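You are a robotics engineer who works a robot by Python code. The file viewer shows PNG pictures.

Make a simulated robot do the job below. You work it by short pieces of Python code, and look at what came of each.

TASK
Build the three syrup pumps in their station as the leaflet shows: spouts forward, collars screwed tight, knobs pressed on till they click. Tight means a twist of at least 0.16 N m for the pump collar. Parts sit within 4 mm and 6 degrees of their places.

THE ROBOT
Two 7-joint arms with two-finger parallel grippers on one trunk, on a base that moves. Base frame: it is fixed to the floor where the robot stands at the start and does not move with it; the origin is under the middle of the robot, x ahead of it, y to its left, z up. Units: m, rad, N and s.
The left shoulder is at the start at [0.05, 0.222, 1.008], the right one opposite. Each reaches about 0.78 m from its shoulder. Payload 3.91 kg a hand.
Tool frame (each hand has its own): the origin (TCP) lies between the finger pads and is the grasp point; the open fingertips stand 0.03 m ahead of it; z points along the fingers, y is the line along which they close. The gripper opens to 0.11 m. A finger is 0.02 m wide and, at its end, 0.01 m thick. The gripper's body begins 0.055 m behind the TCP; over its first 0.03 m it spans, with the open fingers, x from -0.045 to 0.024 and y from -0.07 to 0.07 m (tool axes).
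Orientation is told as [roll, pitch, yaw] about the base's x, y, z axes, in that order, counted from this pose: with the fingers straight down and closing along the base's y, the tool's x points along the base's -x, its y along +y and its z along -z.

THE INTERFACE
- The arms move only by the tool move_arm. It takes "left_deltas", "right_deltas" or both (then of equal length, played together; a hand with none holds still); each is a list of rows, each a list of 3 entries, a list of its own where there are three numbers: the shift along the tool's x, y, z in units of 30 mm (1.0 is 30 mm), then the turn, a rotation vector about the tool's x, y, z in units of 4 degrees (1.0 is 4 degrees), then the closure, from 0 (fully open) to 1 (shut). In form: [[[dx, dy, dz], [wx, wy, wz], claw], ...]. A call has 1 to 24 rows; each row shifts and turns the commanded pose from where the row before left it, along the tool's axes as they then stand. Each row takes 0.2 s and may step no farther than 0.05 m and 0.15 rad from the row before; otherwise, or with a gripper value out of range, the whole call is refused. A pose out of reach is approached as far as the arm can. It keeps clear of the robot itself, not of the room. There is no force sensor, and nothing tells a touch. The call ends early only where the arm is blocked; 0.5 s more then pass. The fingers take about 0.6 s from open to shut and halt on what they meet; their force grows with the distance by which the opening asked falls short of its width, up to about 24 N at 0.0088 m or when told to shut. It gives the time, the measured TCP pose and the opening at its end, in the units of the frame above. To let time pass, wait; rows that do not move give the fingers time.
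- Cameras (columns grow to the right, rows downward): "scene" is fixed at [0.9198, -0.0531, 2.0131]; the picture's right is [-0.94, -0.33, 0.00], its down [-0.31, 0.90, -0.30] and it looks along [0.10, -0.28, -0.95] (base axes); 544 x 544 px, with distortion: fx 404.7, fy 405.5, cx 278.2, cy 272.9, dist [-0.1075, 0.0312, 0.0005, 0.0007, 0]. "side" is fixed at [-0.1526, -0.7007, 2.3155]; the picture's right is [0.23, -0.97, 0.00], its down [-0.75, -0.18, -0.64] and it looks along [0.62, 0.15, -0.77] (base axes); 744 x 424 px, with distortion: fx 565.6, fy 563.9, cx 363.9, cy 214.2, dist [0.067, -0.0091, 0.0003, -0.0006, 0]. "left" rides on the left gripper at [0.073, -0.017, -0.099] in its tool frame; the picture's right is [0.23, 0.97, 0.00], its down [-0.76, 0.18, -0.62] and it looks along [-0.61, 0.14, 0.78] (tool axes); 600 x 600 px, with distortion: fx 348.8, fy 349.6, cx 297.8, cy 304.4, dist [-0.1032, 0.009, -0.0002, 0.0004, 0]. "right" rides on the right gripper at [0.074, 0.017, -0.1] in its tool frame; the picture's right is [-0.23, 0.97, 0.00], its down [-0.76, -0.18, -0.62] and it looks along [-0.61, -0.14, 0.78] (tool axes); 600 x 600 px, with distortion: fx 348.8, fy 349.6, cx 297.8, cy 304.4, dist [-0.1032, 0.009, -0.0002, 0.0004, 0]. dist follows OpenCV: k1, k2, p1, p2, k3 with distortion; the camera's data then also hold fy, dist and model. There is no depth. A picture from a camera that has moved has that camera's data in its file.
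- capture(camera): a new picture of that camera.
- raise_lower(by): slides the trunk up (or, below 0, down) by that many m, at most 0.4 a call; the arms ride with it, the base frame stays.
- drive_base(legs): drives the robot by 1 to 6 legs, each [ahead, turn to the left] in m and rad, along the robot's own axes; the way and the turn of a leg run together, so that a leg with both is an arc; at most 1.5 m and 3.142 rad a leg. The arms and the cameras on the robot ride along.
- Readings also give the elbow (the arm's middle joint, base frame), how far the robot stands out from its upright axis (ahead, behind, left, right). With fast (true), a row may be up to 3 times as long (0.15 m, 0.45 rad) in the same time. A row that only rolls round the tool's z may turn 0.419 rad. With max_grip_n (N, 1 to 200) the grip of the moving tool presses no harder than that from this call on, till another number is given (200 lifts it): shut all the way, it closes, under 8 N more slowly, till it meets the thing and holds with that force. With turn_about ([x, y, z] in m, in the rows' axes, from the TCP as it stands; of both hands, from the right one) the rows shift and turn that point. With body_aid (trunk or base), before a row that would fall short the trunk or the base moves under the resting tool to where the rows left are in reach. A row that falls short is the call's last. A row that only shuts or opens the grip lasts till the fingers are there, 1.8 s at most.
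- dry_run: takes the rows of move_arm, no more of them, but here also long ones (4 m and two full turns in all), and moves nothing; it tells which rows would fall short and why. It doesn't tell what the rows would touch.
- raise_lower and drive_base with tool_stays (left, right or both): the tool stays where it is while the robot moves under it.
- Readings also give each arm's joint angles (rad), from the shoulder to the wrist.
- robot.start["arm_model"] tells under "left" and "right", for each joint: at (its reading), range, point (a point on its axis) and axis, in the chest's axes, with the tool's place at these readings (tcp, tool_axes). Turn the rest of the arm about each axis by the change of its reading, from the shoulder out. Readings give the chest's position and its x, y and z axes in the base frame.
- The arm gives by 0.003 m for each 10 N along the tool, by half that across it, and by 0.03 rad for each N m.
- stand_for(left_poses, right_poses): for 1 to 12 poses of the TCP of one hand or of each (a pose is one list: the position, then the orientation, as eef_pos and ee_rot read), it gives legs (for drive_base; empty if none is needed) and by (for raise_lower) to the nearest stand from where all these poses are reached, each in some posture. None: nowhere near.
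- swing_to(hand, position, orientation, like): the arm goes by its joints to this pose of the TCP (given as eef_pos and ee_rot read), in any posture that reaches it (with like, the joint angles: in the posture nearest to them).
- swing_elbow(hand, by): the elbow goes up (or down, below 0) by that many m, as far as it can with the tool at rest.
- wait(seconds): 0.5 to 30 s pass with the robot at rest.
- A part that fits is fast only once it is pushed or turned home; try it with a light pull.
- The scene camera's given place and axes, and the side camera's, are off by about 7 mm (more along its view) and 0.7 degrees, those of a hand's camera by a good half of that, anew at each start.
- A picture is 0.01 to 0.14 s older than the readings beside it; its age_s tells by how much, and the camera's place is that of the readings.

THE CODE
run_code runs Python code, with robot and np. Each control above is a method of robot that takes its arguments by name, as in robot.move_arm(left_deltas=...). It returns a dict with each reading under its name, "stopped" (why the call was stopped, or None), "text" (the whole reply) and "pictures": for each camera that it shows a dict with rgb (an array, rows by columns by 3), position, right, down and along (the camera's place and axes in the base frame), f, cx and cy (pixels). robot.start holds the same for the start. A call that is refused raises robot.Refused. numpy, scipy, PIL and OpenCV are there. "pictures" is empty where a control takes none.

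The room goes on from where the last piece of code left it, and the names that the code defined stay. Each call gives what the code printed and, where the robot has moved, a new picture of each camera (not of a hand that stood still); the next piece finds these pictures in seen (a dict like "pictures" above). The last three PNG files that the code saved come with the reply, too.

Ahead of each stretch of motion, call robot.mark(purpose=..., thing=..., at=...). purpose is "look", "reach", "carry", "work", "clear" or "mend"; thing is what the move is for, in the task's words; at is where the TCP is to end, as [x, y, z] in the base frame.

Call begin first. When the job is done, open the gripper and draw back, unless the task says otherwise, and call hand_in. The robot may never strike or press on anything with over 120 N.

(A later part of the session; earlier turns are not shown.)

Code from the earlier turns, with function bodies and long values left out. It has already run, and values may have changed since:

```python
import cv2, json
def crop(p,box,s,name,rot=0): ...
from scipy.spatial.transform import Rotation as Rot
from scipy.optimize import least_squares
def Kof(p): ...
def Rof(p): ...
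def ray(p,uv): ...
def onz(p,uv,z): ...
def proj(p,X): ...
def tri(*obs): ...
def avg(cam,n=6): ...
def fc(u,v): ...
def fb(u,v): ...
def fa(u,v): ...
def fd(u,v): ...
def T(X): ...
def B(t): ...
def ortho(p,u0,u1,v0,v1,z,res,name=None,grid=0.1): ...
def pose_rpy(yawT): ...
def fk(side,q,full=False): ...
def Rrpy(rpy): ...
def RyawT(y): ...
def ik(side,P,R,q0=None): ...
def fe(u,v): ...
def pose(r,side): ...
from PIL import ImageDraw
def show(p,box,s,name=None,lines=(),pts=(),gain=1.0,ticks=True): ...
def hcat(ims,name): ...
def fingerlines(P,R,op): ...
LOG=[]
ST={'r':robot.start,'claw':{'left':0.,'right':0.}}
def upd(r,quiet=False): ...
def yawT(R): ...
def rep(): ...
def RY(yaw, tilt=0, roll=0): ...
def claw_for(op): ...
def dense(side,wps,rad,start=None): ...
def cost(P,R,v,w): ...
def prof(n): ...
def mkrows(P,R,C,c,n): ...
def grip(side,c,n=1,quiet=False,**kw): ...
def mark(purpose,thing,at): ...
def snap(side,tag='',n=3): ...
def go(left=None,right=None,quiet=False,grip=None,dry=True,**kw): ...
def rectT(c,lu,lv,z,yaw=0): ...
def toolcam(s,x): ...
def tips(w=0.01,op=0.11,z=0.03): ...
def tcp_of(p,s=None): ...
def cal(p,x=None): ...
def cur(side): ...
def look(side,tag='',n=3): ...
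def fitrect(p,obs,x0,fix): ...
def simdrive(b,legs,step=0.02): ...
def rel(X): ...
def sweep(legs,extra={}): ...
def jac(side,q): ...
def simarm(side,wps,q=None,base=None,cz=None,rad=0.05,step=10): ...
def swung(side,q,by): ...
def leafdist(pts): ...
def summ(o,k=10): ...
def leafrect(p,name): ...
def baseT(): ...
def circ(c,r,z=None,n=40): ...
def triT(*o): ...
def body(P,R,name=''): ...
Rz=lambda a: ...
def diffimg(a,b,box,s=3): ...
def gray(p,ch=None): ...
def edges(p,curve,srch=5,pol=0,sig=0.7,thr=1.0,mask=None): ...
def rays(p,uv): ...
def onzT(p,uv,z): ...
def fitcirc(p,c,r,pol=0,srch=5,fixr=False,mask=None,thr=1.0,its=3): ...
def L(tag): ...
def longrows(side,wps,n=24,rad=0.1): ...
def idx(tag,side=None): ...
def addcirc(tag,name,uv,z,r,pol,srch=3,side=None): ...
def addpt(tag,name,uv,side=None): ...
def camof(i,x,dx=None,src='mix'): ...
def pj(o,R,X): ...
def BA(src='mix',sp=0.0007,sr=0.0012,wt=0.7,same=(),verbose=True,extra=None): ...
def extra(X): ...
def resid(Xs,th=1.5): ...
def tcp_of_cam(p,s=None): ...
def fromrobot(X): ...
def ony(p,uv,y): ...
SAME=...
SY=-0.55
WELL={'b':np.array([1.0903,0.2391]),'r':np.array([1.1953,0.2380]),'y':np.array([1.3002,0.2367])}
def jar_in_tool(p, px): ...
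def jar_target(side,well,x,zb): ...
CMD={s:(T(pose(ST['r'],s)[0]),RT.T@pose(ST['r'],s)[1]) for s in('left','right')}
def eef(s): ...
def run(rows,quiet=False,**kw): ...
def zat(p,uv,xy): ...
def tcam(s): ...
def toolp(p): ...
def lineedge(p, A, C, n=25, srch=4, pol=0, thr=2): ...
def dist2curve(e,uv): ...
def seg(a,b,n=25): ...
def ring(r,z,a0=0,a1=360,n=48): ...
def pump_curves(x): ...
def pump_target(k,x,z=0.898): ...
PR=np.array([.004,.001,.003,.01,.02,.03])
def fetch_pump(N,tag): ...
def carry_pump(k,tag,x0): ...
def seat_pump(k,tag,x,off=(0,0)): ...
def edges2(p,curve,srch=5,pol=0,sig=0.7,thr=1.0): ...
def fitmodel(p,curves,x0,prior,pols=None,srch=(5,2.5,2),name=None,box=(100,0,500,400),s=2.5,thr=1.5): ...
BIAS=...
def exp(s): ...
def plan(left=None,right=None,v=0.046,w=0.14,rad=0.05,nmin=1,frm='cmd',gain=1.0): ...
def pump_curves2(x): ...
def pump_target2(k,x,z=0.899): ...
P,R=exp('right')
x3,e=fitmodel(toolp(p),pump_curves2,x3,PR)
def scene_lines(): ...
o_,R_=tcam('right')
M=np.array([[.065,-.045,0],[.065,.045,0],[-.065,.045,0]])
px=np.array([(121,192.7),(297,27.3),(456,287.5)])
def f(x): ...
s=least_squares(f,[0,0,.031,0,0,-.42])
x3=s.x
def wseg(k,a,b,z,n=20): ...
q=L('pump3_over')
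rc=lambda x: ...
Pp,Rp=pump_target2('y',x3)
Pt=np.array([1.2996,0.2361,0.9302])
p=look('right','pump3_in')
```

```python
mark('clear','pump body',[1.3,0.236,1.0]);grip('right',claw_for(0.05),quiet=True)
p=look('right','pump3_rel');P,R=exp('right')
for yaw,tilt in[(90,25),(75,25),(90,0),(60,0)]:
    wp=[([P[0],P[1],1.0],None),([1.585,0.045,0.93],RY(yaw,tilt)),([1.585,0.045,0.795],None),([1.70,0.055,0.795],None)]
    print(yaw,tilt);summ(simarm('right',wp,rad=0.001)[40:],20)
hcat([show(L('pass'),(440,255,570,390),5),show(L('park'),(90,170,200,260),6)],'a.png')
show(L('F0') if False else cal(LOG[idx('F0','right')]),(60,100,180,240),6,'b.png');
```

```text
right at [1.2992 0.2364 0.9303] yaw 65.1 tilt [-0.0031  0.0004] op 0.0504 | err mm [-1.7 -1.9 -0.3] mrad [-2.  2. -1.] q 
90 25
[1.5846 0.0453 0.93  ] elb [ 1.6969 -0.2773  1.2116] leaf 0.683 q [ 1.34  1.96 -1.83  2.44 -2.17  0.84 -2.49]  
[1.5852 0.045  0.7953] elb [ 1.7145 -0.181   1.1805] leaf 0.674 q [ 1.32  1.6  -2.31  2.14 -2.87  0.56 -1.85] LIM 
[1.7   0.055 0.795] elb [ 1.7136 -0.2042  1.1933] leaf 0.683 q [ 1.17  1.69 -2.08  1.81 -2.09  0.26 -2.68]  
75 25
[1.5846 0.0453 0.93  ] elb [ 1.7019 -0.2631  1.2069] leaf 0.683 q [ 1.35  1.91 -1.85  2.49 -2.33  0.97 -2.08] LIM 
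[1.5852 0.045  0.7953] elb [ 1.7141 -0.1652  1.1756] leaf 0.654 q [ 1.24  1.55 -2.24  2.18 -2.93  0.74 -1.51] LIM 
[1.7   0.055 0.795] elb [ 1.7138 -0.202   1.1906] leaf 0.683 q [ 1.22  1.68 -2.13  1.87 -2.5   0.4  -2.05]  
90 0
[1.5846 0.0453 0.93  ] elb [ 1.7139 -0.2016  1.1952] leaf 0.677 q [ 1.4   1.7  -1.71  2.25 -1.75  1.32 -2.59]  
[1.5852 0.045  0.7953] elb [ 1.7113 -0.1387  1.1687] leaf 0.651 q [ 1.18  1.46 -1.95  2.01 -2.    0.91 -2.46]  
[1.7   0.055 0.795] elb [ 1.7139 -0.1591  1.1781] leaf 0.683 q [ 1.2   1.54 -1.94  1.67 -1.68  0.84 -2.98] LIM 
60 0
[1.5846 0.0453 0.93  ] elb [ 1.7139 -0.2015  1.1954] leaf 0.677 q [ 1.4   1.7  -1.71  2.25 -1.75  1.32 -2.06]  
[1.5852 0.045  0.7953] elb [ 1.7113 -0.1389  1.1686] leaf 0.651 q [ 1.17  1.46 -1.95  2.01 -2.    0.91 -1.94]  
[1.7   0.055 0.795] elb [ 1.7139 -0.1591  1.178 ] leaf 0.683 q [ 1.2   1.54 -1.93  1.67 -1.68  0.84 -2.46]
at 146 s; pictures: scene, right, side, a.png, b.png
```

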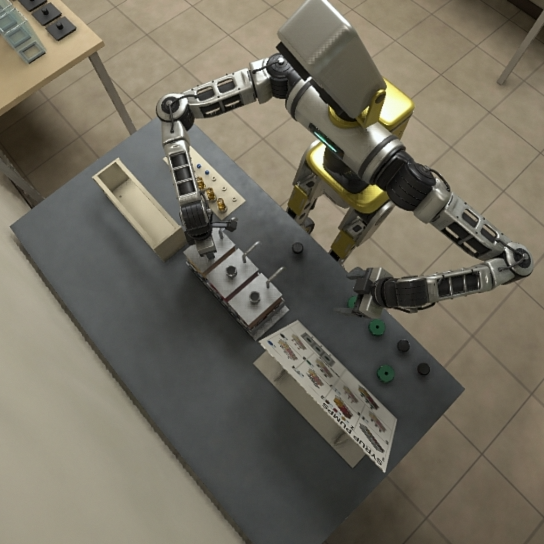

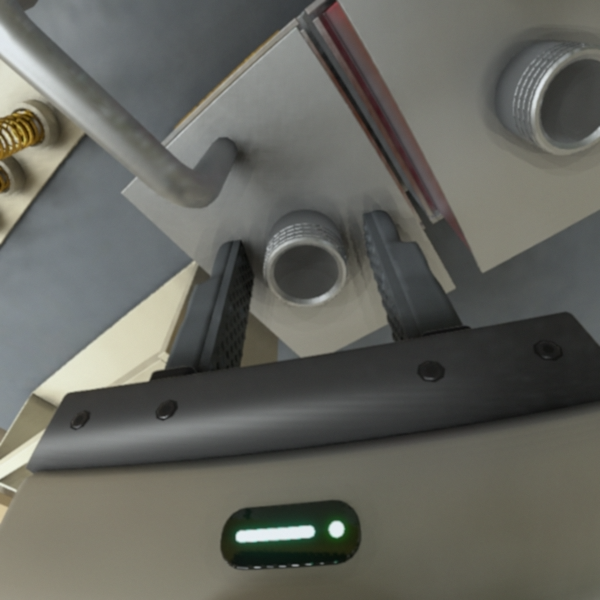

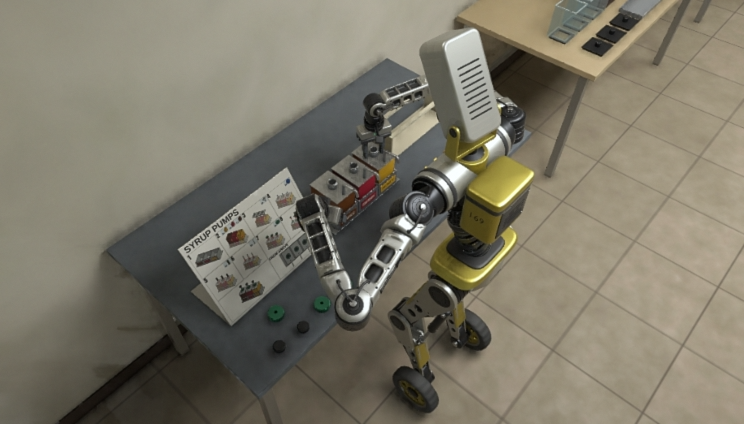

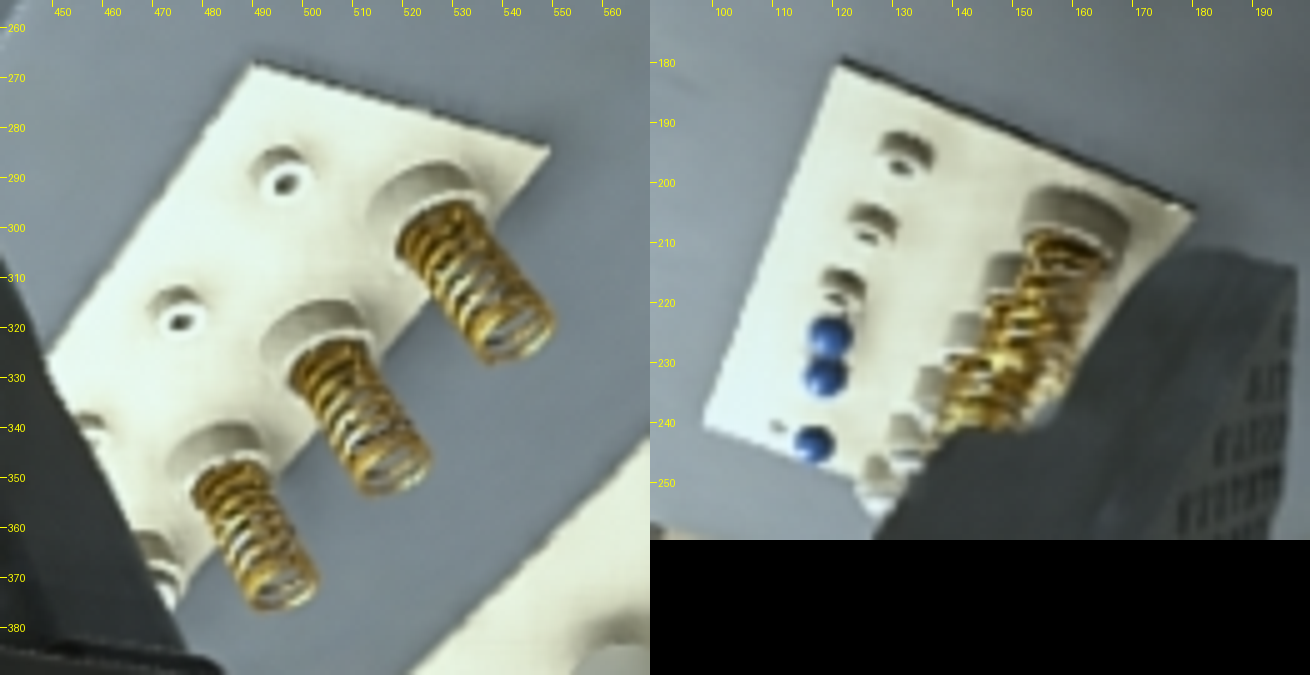

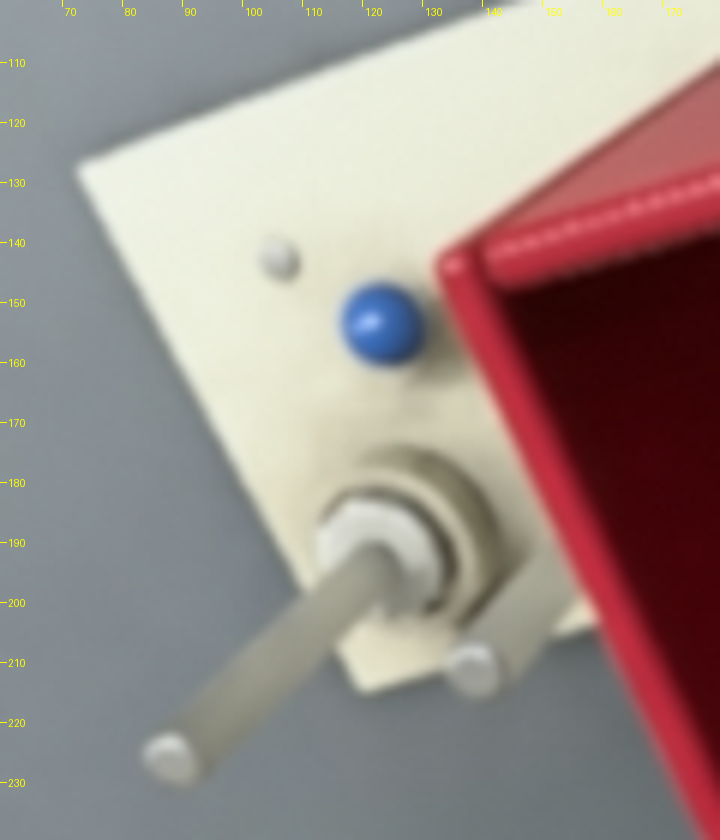

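```python
RB=RY(89.5,13)
mark('reach','ball',[1.583,0.04,0.795])
wp=[([P[0],P[1],1.005],None),([1.47,0.12,1.0],RY(80,7)),([1.583,0.035,0.94],RB,claw_for(0.028)),([1.583,0.035,0.885],RB)]
summ(simarm('right',wp+[([1.583,0.04,0.795],None),([1.70,0.052,0.795],None)],rad=0.001),20)
go(right=wp,rad=0.04)
p=look('right','ball1_pre')
show(p,(0,0,600,400),2.4,'a.png');
```

```text
[1.2984 0.2356 0.93  ] elb [1.5452 0.09   1.1586] leaf 0.351 q [ 1.44  0.49 -1.64  1.61 -1.69  1.44 -1.6 ]  
[1.3    0.2358 1.0049] elb [1.5498 0.0902 1.1939] leaf 0.379 q [ 1.57  0.51 -1.56  1.64 -1.58  1.57 -1.59]  
[1.4699 0.1201 0.9999] elb [ 1.6971 -0.0753  1.1941] leaf 0.567 q [ 1.57  1.27 -1.59  2.29 -1.7   1.51 -1.96]  
[1.5826 0.0353 0.9401] elb [ 1.7037 -0.2574  1.2033] leaf 0.683 q [ 1.41  1.89 -1.75  2.41 -1.92  1.12 -2.57]  
[1.583  0.035  0.8848] elb [ 1.7097 -0.2321  1.1996] leaf 0.683 q [ 1.34  1.8  -1.92  2.33 -2.11  0.95 -2.47]  
[1.5833 0.04   0.7952] elb [ 1.7143 -0.1667  1.1782] leaf 0.663 q [ 1.23  1.56 -2.11  2.12 -2.38  0.7  -2.2 ]  
[1.7   0.052 0.795] elb [ 1.7145 -0.1908  1.1877] leaf 0.683 q [ 1.25  1.65 -2.06  1.77 -1.82  0.56 -2.9 ]  
right at [1.5827 0.0326 0.8848] yaw 89.4 tilt [0.0033 0.225 ] op 0.0286 | err mm [-1.6 -4.7  0.1] mrad [-2. -2. -2.] q [1.309, 1.808, -1.894, 2.342, -2.11, 0.941, -2.459]
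at 149 s; pictures: scene, right, side, a.png
```

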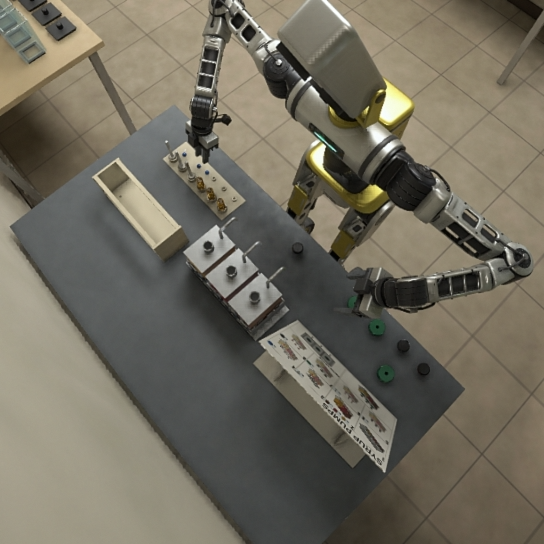

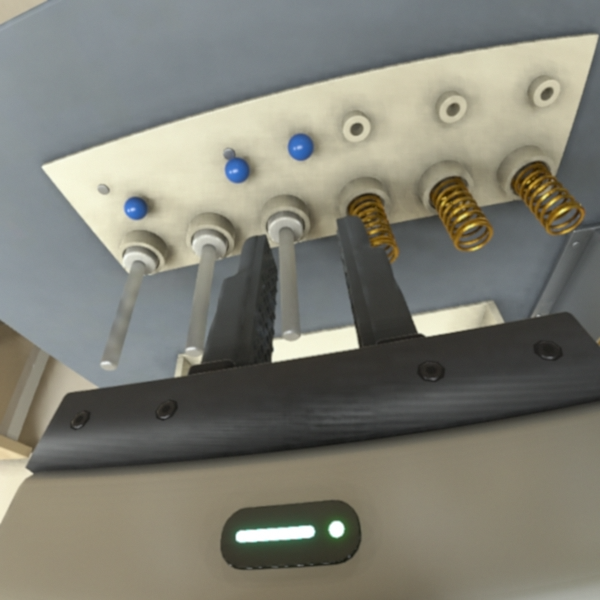

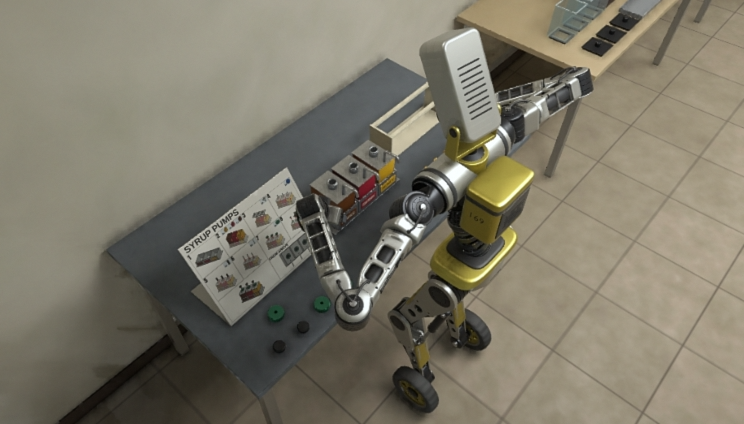

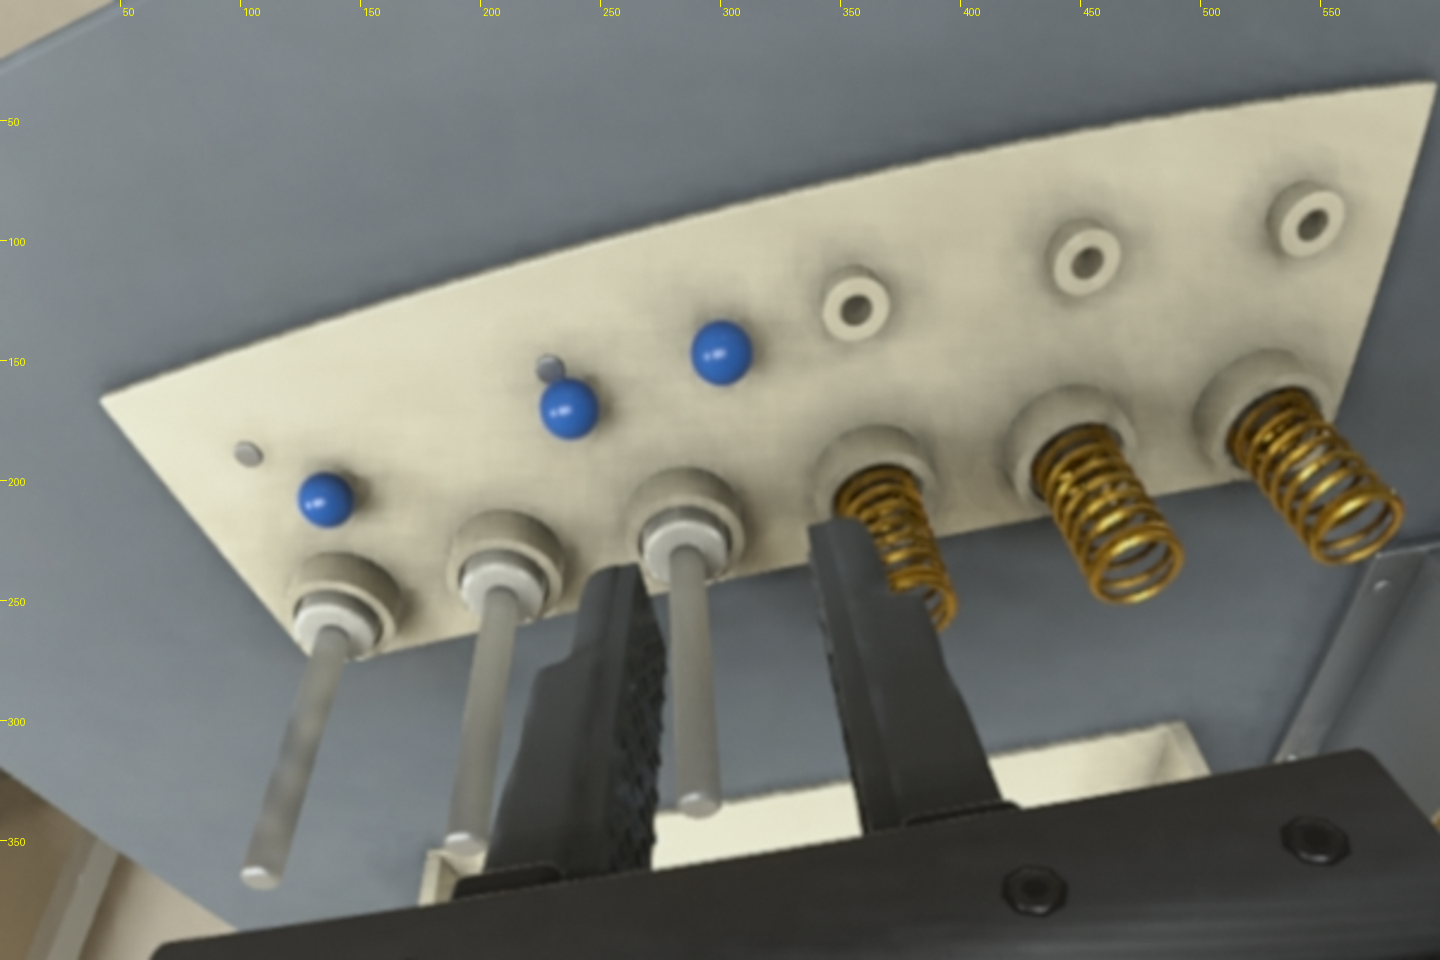

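```python
pb=L('ball1_pre');pF=cal(LOG[idx('F0','right')])
for n,uv in dict(b1=(300.5,146.7),b2=(237,170),b3=(135.5,207.7),t1=(291,334.7),t2=(193.5,351),t3=(108,365.5),trFR=(41,166),trFL=(598.5,33.7),ring1=(546.7,93),ring2=(453,109),ring3=(356.6,129),scr=(103.3,188.7),s1=(565.5,220.3),s2=(473.5,237.5)).items(): addpt('ball1_pre',n,uv)
for n,uv in dict(b3=(123.4,153.6),t3=(88.2,226.2),t2=(138.7,211.3),trFR=(72,127.5),trFL=(382,31.5),scr=(106,142.8)).items(): addpt('F0',n,uv,'right')
for n,uv in dict(b1=(119.6,225.7),b2=(118.7,232.3),b3=(116.8,243.6),trFL=(120.8,180.5),trFR=(98,240),ring1=(131.2,197.3),ring2=(125.7,208.8),ring3=(121,219.5)).items(): addpt('park',n,uv)
for n,uv in dict(trFL=(489.7,266.8),ring1=(496.5,291.2),ring2=(475.5,319),s1=(542.7,321),s2=(518,347.3)).items(): addpt('pass',n,uv)
SAME+=[('b1','b2','b3'),('t1','t2','t3'),('trFR','trFL'),('ring1','ring2','ring3'),('s1','s2')]
y,Xs=BA('mix',same=SAME,verbose=False);CAL={'left':y[:6],'right':y[6:12]};resid(Xs,2)
for k in('b1','b2','b3','t2','t3','trFR','trFL','ring1','ring3','s1','s2','scr'):print(k,Xs[k])
pb=L('ball1_pre');zb=Xs['b1'][2];print(onzT(pb,[(300.5,146.7),(237,170),(135.5,207.7)],zb),onzT(pb,(291,334.7),Xs['t2'][2]))
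print('ball r',np.linalg.norm(T(pb['position'])-Xs['b1'])*np.arccos(ray(pb,(287.8,146.7))[1]@ray(pb,(313.3,146.7))[1])/2)
```

```text
mix cost 51.8 L [ 0.0072  0.0014 -0.0097 -0.0064 -0.0026 -0.0044] R [ 0.0004 -0.0041 -0.0047 -0.0066  0.0091  0.0025] tip [0.0097 0.0021 0.029 ] px rms 0.25188697339384536
sd [0.0004 0.0002 0.0009 0.001  0.0009 0.0009 0.0005 0.0004 0.001  0.002  0.0018 0.0014 0.0001 0.0004 0.0012]
  res left knob3_pre jb0 [-1.9 -1.1]
  res left brown_pre jt0 [-2.2  2. ]
  res left brown_pre jb0 [-1.1  2.3]
  res left col3_rel c2 [1.9 0.9]
  res right ball1_pre trFL [0.1 2.1]
  res right ball1_pre ring1 [0.1 2. ]
b1 [1.5791 0.0381 0.773 ]
b2 [1.6204 0.0426 0.773 ]
b3 [1.6957 0.0492 0.773 ]
t2 [1.6577 0.0874 0.8692]
t3 [1.7137 0.0869 0.8693]
trFR [1.7429 0.0063 0.7638]
trFL [1.4027 0.0107 0.7638]
ring1 [1.4331 0.0369 0.7726]
ring3 [1.5451 0.0358 0.7726]
s1 [1.4331 0.0916 0.8227]
s2 [1.4893 0.0912 0.8226]
scr [1.7128 0.0333 0.7656]
[[1.579  0.0369 0.773 ]
 [1.6203 0.0414 0.773 ]
 [1.6957 0.0482 0.773 ]] [[1.6017 0.087  0.8692]]
ball r 0.007575192408132805
at 149 s; pictures: none, as the robot has not moved
```

```python
def findball(p,guess_px,win=28):
    u,v=[int(round(a)) for a in guess_px];a=p['rgb'][v-win:v+win,u-win:u+win].astype(float);m=(a[...,2]-a[...,0]>35)
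    from scipy.ndimage import binary_fill_holes,label
    m=binary_fill_holes(m);lb,n=label(m)
    if n==0: return None
    k=np.argmax(np.bincount(lb.ravel())[1:])+1;yy,xx=np.nonzero(lb==k)
    return np.array([xx.mean()+u-win,yy.mean()+v-win]),np.sqrt(len(xx)/np.pi)
BT=np.array([0.001,0,0.0245])
g=np.array([1.5797,0.0375,0.7727])-RB@BT;print(g)
go(right=[(g+[0,0,0.04],RB),(g,RB)],v=0.03,rad=0.02,frm='cur',gain=0.5)
p=look('right','ball1_at');q=toolp(p);b=findball(p,proj(q,BT)[0]);X=onzT(p,b[0],0.7727)[0];P,R=cur('right');print(b,'ball in tool',R.T@(X-P),P)
show(q,(220,170,390,300),6,'a.png',pts=[BT]);
```

```text
[1.5797 0.033  0.7968]
STOPPED stopped in row 4 (right hand): the arm was blocked; the commanded pose is now the measured one
t: 150.3
left_eef_pos: [0.8349, -0.3582, 1.0485]
left_ee_rot: [0.002, -0.609, -0.055]
left_opening: 0.0856
left_joint angles: [2.199, 1.915, -2.039, 2.367, 1.873, -1.302, -0.623]
left_elbow: [0.5012, -0.521, 1.139]
right_eef_pos: [1.4088, -0.7149, 0.7949]
right_ee_rot: [-0.001, -0.227, 1.068]
right_opening: 0.0283
right_joint angles: [1.161, 1.571, -2.066, 2.145, -2.428, 0.705, -2.161]
right_elbow: [1.433, -0.9569, 1.1778]
right joints allow a turn about the tool's z of: [5.061, -0.698]
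trunk travel left (down, up): [-0.437, 0.045]
robot x, y, heading: [0.952, -0.7549, 1.058]
stands out: [0.351, 0.293, 0.574, 0.581]
chest position: [0.9482, -0.758, 1.1949]
chest axes: [[0.4893, 0.8721, 0.0], [-0.8721, 0.4893, 0.0], [0.0, 0.0, 1.0]]
stopped in row 4 (right hand): the arm was blocked; the commanded pose is now the measured one
right at [1.5795 0.0329 0.7949] yaw 89.3 tilt [0.0038 0.225 ] op 0.0283 | err mm [0. 0. 0.] mrad [0. 0. 0.] q [1.161, 1.571, -2.066, 2.145, -2.428, 0.705, -2.161]
(array([305.4806, 253.8492]), np.float64(16.439132987175398)) ball in tool [-0.0003  0.      0.0228] [1.5769 0.0314 0.7948]
at 150 s; pictures: scene, right, side, a.png
```

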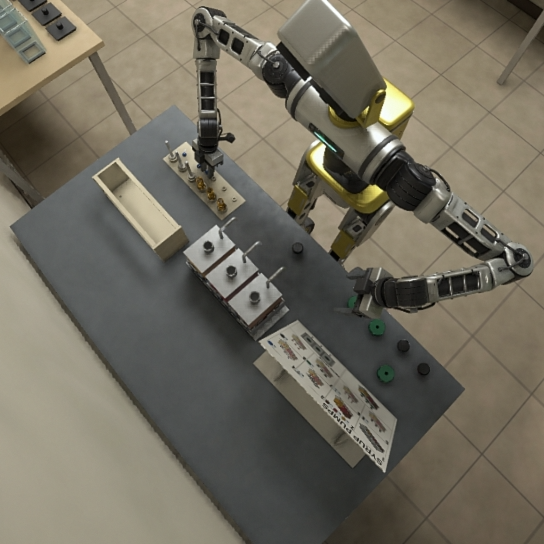

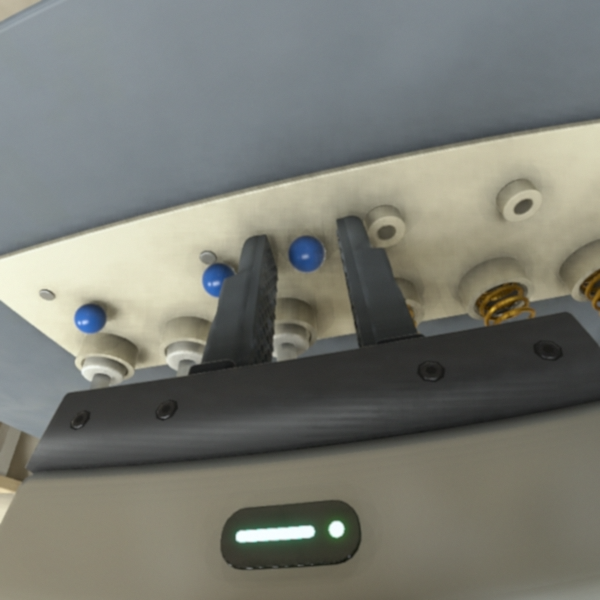

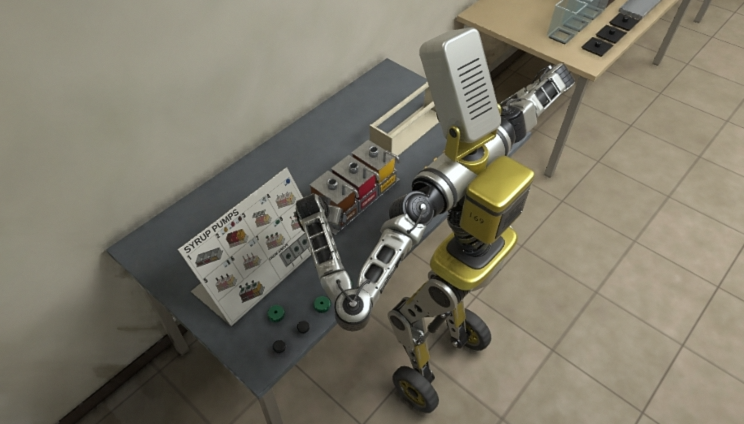

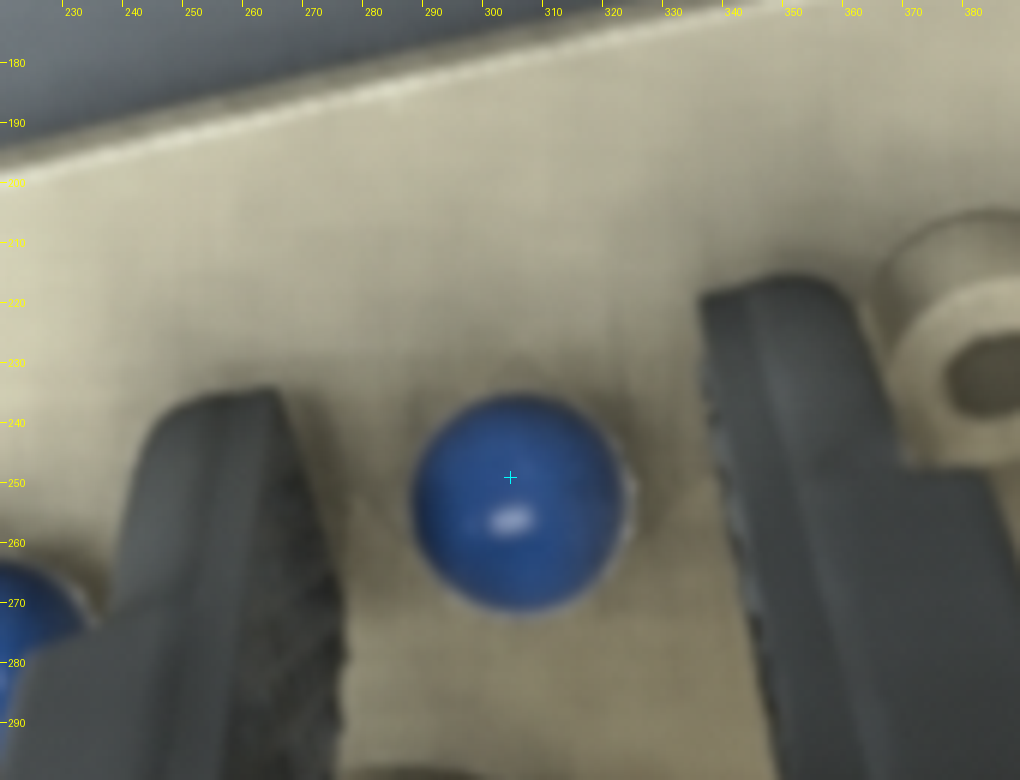

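```python
BIAS['right']=(np.zeros(3),np.zeros(3));BIAS['left']=(np.zeros(3),np.zeros(3))
R=CMD['right'][1]
run({'right_deltas':[[(R.T@[0,0,0.001]/0.03).tolist(),[0,0,0],ST['claw']['right']],[[0,0,0],[0,0,0],1.0]]},max_grip_n=12)
p=look('right','ball1_grip');q=toolp(p);b=findball(p,proj(q,BT)[0]);X=onzT(p,b[0],0.7722)[0];P,R=cur('right');bt=R.T@(X-P);print(b,'ball in tool',bt,P)
show(q,(220,170,390,300),6,'a.png',pts=[BT]);
```

```text
right at [1.5785 0.032  0.7966] yaw 89.3 tilt [0.0038 0.225 ] op 0.0147 | err mm [-1.  -1.   0.7] mrad [0. 0. 0.] q [1.162, 1.574, -2.065, 2.149, -2.424, 0.709, -2.166]
(array([305.3912, 252.5073]), np.float64(15.440663999700893)) ball in tool [-0.0008 -0.0001  0.0248] [1.5774 0.0318 0.7962]
at 151 s; pictures: scene, right, side, a.png
```

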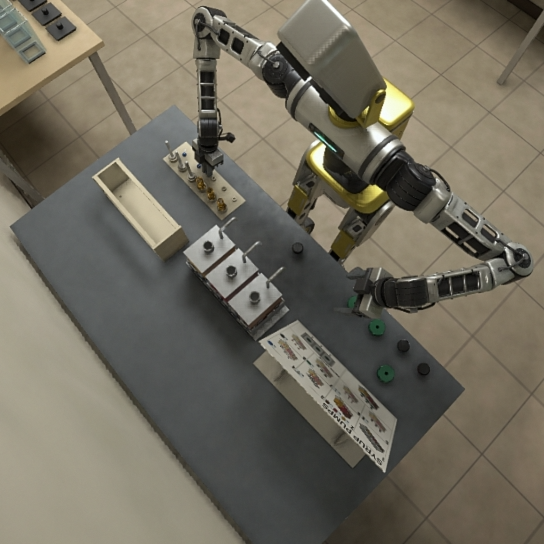

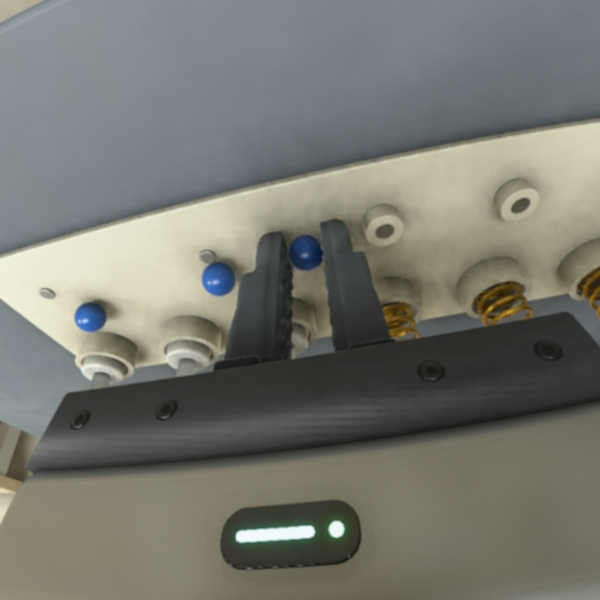

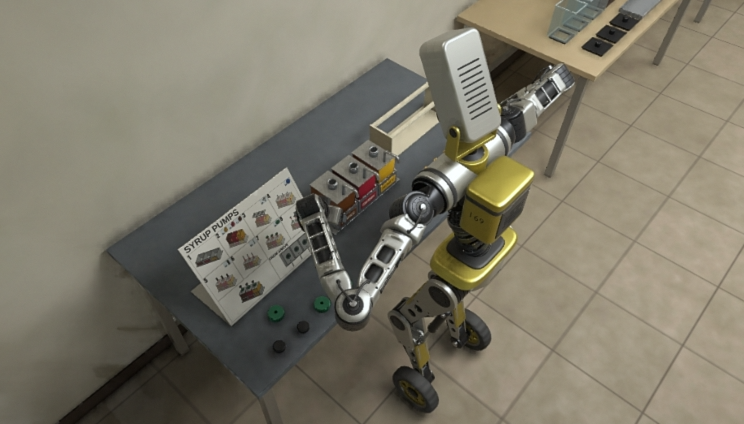

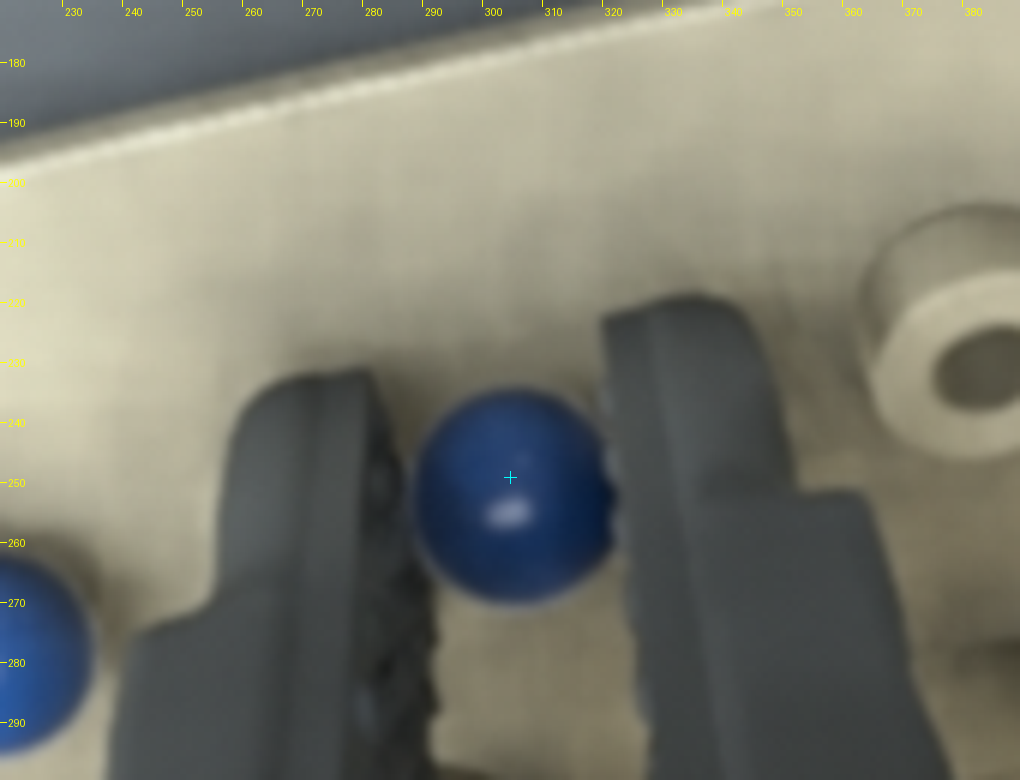

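```python
NECK={'b':np.array([1.0911,0.2393]),'r':np.array([1.1957,0.2372]),'y':np.array([1.2994,0.2364])};ZN=0.923
RV=RY(89.5)
def to_pump(k,off,z,thing,zlift=0.92,ztop=1.005,R=None,v=0.046):
    R=RV if R is None else R
    Pt=np.array([*NECK[k],z]);Pt[:2]-=(R@off)[:2];P,_=exp('right');mark('carry',thing,Pt)
    go(right=[([P[0],P[1],zlift],None),([1.42,0.14,ztop],R),([Pt[0],Pt[1],ztop],R),(Pt,R)],rad=[0.03,0.08,0.03],v=v)
    return Pt
Pt=to_pump('b',bt,0.962,'ball')
p=look('right','ball1_over')
def neckfit(p,k,a=(0,352),name=None):
    cv=lambda x:[B(ring(.0128,0,*a)+[NECK[k][0]+x[0],NECK[k][1]+x[1],ZN])]
    return fitmodel(p,cv,[0,0],[.004,.004],pols=[1],srch=(7,3,2),name=name,box=(220,150,390,320),s=6)
print(neckfit(p,'b',name='a.png'),cur('right')[0],Pt)
```

```text
right at [1.0896 0.2366 0.9646] yaw 89.8 tilt [-0.    -0.003] op 0.0147 | err mm [-1.4 -1.9  2.6] mrad [-3.  0.  5.] q [1.491, -0.183, -1.6, 1.03, -1.632, 1.518, -1.943]
(array([ 0.0017, -0.001 ]), 0.3368782802808592) [1.0889 0.2382 0.9649] [1.091  0.2385 0.962 ]
at 155 s; pictures: scene, right, side, a.png
```

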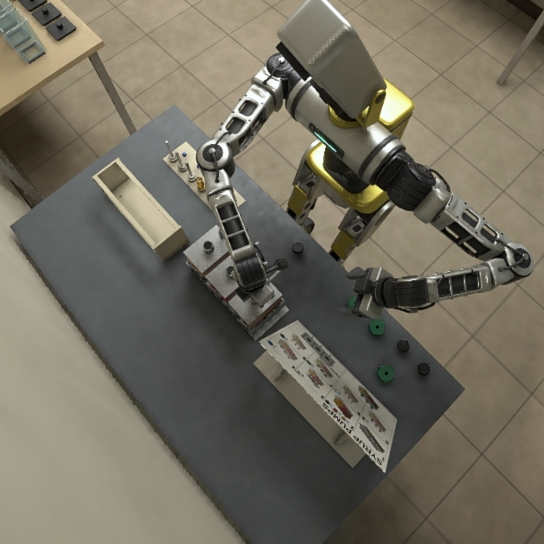

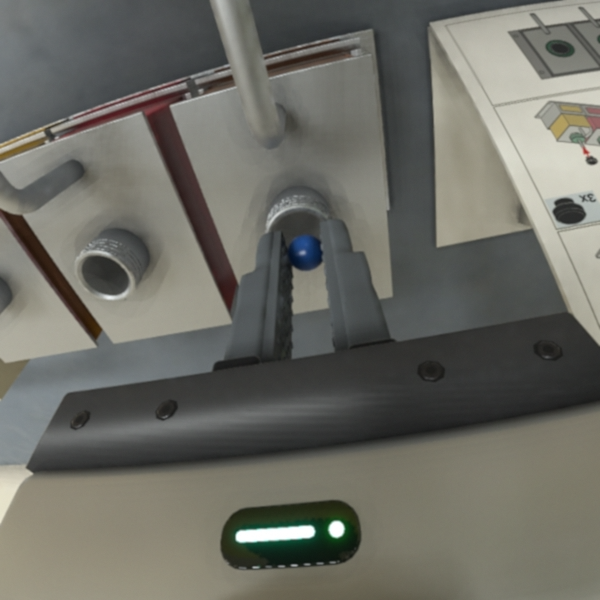

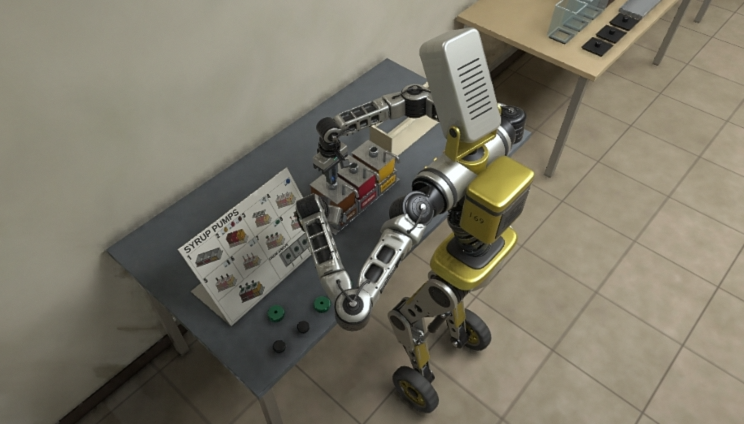

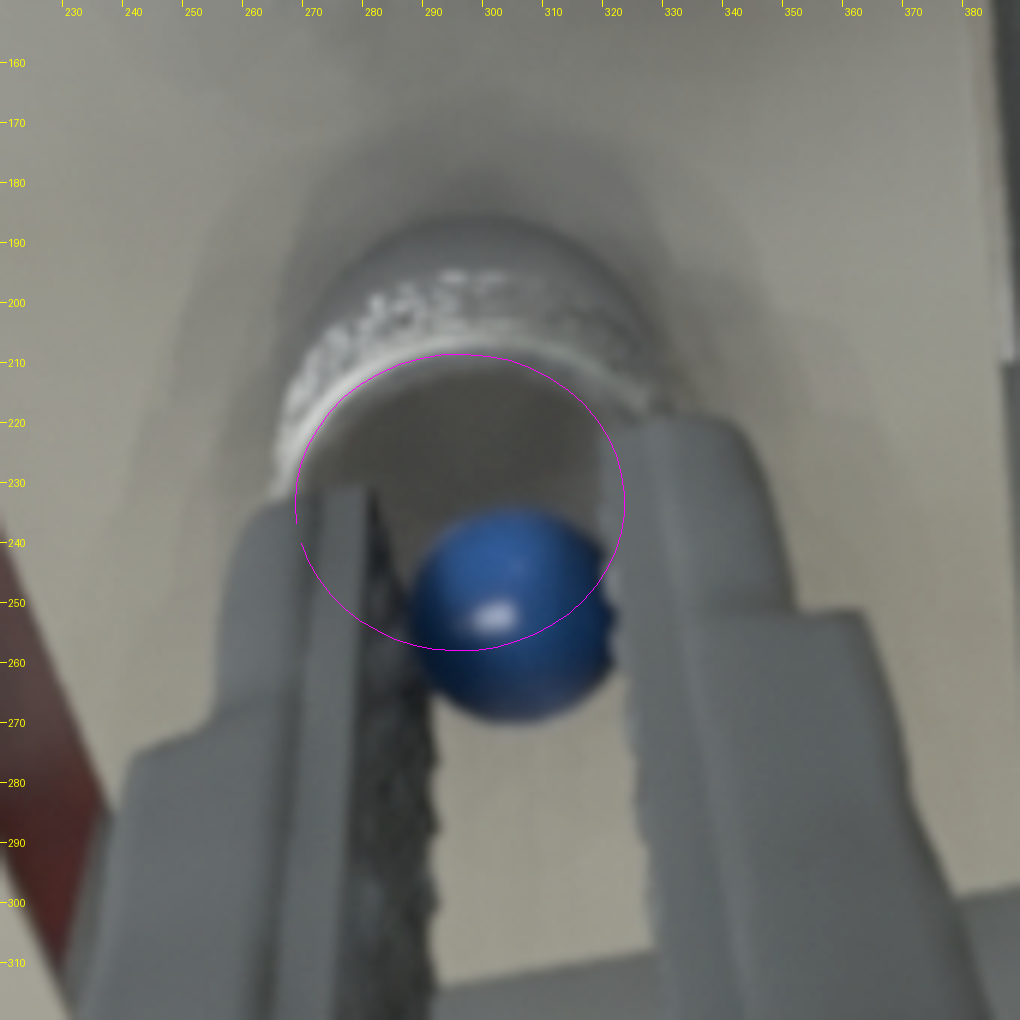

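```python
def handmask(p):
    q=toolp(p);m=np.zeros((600,600),np.uint8);op=p['op']
    for s in(-1,1):
        pts=[(x,s*(op/2+y),z) for x in(-.011,.011) for y,z in[(0,.030),(.011,.030),(.0155,.009),(0,-.05),(.024,-.05)]]
        cv2.fillConvexPoly(m,cv2.convexHull(proj(q,pts).round().astype(np.int32)),1)
    line=[(0,322),(60,320),(300,355),(520,392),(600,392)] if p['side']=='left' else [(0,392),(70,390),(300,353),(570,311),(600,311)]
    cv2.fillPoly(m,[np.array(line+[(600,600),(0,600)],np.int32)],1)
    return cv2.dilate(m,np.ones((7,7),np.uint8))>0
def vis(p,curve,m):
    uv=proj(p,curve).round().astype(int);ok=(uv.min(1)>4)&(uv.max(1)<595);uv=uv.clip(0,599);return ok&~m[uv[:,1],uv[:,0]]
def fitm(p,curves,x0,prior,extra_mask=None,pols=None,srch=(6,3,2),name=None,box=(100,0,500,400),s=2.5,thr=1.5,gain=1.2):
    m=handmask(p)
    if extra_mask is not None: m=m|extra_mask
    x0=np.array(x0,float);x=x0.copy();prior=np.array(prior,float)
    for sr in srch:
        E=[];cs=curves(x)
        for i,c in enumerate(cs):
            I,e,n=edges2(p,c,sr,0 if pols is None else pols[i],thr=thr);k=vis(p,c,m)[I];E.append((I[k],e[k],n[k]))
        def f(y):
            o=[np.sum((proj(p,c[I])-e)*n,1) for (I,e,n),c in zip(E,curves(x0+y*prior)) if len(I)]
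            return np.r_[np.concatenate(o)/0.7,y]
        r=least_squares(f,(x-x0)/prior+1e-3,loss='cauchy',f_scale=1,x_scale='jac');x=x0+r.x*prior
    err=float(np.median(np.abs(r.fun[:-len(x)])))*.7
    if name is not None:
        im=show(p,box,s,lines=curves(x),gain=gain);dr=ImageDraw.Draw(im)
        for I,e,n in E:
            for a in e: xx,yy=(a[0]-box[0]+.5)*s,(a[1]-box[1]+.5)*s;dr.ellipse([xx-1,yy-1,xx+1,yy+1],fill=(0,255,0))
        if name: im.save(name)
        else: return x,err,im
    return x,err
def hullmask(p,pts,dil=7):
    m=np.zeros((600,600),np.uint8);cv2.fillConvexPoly(m,cv2.convexHull(proj(p,pts).clip(-2000,2000).round().astype(np.int32)),1);return cv2.dilate(m,np.ones((dil,dil),np.uint8))>0
def spoutmask(p,k):
    c=np.array([*NECK[k],0]);m=None
    for a,b in[((0,-.045,.899),(0,-.045,.952)),((0,-.045,.949),(0,-.115,.949)),((0,-.115,.952),(0,-.115,.92))]:
        pts=[B(c+np.array(e)+np.array([i,j,l])*.007) for e in(a,b) for i in(-1,1) for j in(-1,1) for l in(-1,1)]
        mm=hullmask(p,pts);m=mm if m is None else m|mm
    return m
def lidfit(p,k,name=None,extra=None,**kw):
    M=[seg([-.042,-.065,0],[.042,-.065,0],30),seg([.045,-.062,0],[.045,.062,0],35),seg([.042,.065,0],[-.042,.065,0],30),seg([-.045,.062,0],[-.045,-.062,0],35)]
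    cv=lambda x:[B(m@Rz(SY+x[3]).T+[NECK[k][0]+x[0],NECK[k][1]+x[1],.899+x[2]]) for m in M]
    em=spoutmask(p,k)
    if extra is not None: em=em|extra
    o=fitm(p,cv,[0,0,0,0],[.003,.003,.002,1.],extra_mask=em,name=name,**kw);x=o[0]
    return np.array([NECK[k][0]+x[0],NECK[k][1]+x[1],ZN+x[2]]),round(x[3],2),round(o[1],2)
N,yw,e=lidfit(p,'b','a.png');print(N,yw,e)
for tag,k in(('pump1_rel','b'),('pump2_rel','r'),('pump3_rel','y'),('pump2_rel','b'),('ball1_over','r')):
    q=L(tag);print(tag,k,lidfit(q,k),fitcirc(q,[*NECK[k],ZN],.0128,pol=1,srch=4)[:2])
def servo(side,dP,dz_first=None,v=0.008):
    P,R=exp(side);dP=np.array(dP,float)
    wp=[(P+dP,None)] if dz_first is None else [(P+[dP[0],dP[1],dz_first],None),(P+dP,None)]
    return go(**{side:wp},v=v,rad=0.003,quiet=True)
P,R=cur('right');dP=N+[0,0,0.007]-(P+R@bt);print(dP)
```

```text
[1.0915 0.2394 0.9239] -0.27 0.05
pump1_rel b (array([1.0913, 0.2386, 0.923 ]), np.float64(-0.04), 0.06) (array([1.0913, 0.2382, 0.923 ]), np.float64(0.012416337265973715))
pump2_rel r (array([1.1951, 0.2365, 0.9229]), np.float64(-0.43), 0.07) (array([1.195 , 0.2361, 0.923 ]), np.float64(0.012358933391983164))
pump3_rel y (array([1.2983, 0.2362, 0.9229]), np.float64(-0.12), 0.15) (array([1.2981, 0.2357, 0.923 ]), np.float64(0.012404172927930257))
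pump2_rel b (array([1.092 , 0.2391, 0.9229]), np.float64(-0.15), 0.1) (array([1.0923, 0.2388, 0.923 ]), np.float64(0.012392671912406636))
ball1_over r (array([1.1943, 0.2367, 0.9241]), np.float64(-0.59), 0.26) (array([1.195 , 0.2369, 0.923 ]), np.float64(0.012365217549221496))
[ 0.0025  0.0005 -0.0092]
at 155 s; pictures: a.png
```

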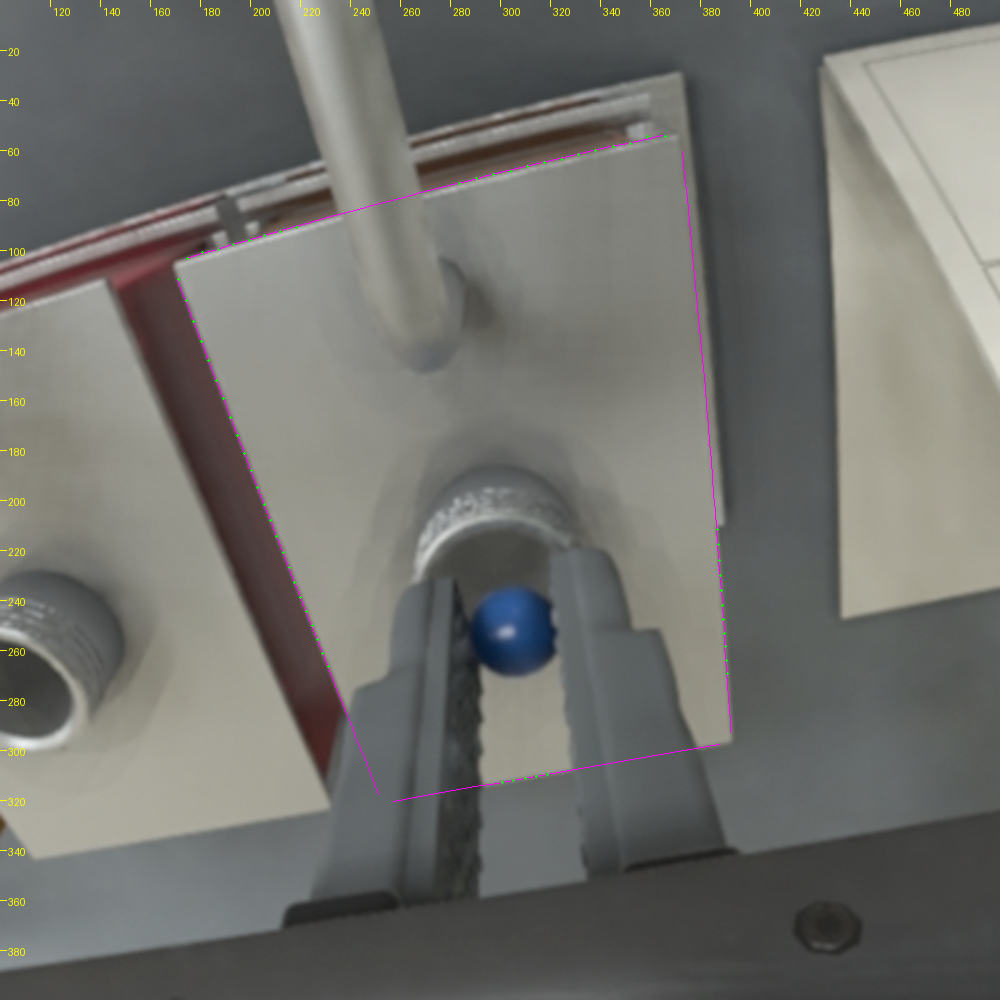

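```python
def drop_ball(k,tag,p,bt):
    N,yw,e=lidfit(p,k);P,R=cur('right');dP=N+[0,-0.0003,0.0075]-(P+R@bt);print('correction',dP,e)
    servo('right',dP)
    p=look('right',tag+'_ready');N,yw,e=lidfit(p,k);P,R=cur('right');dd=N-(P+R@bt);print('left over',dd,e)
    if np.linalg.norm(dd[:2])<0.003 and ST['r']['right_opening']>0.012:
        grip('right',claw_for(0.029),quiet=True)
        p2=look('right',tag+'_dropped');hcat([show(q,(230,180,380,320),4.5) for q in(p,p2)],'a.png')
drop_ball('b','ball1',p,bt)
```

```text
correction [ 0.0025  0.0002 -0.0087] 0.05
right at [1.0933 0.2385 0.9559] yaw 89.8 tilt [-0.003 -0.001] op 0.0147 | err mm [-0.2 -0.2  2.6] mrad [-1.  3.  4.] q 
left over [-0.0006  0.0001 -0.0066] 0.06
right at [1.0932 0.2383 0.9555] yaw 89.8 tilt [-0.001 -0.002] op 0.0298 | err mm [-0.3 -0.3  2.2] mrad [-2.  1.  4.] q
at 157 s; pictures: scene, right, side, a.png
```

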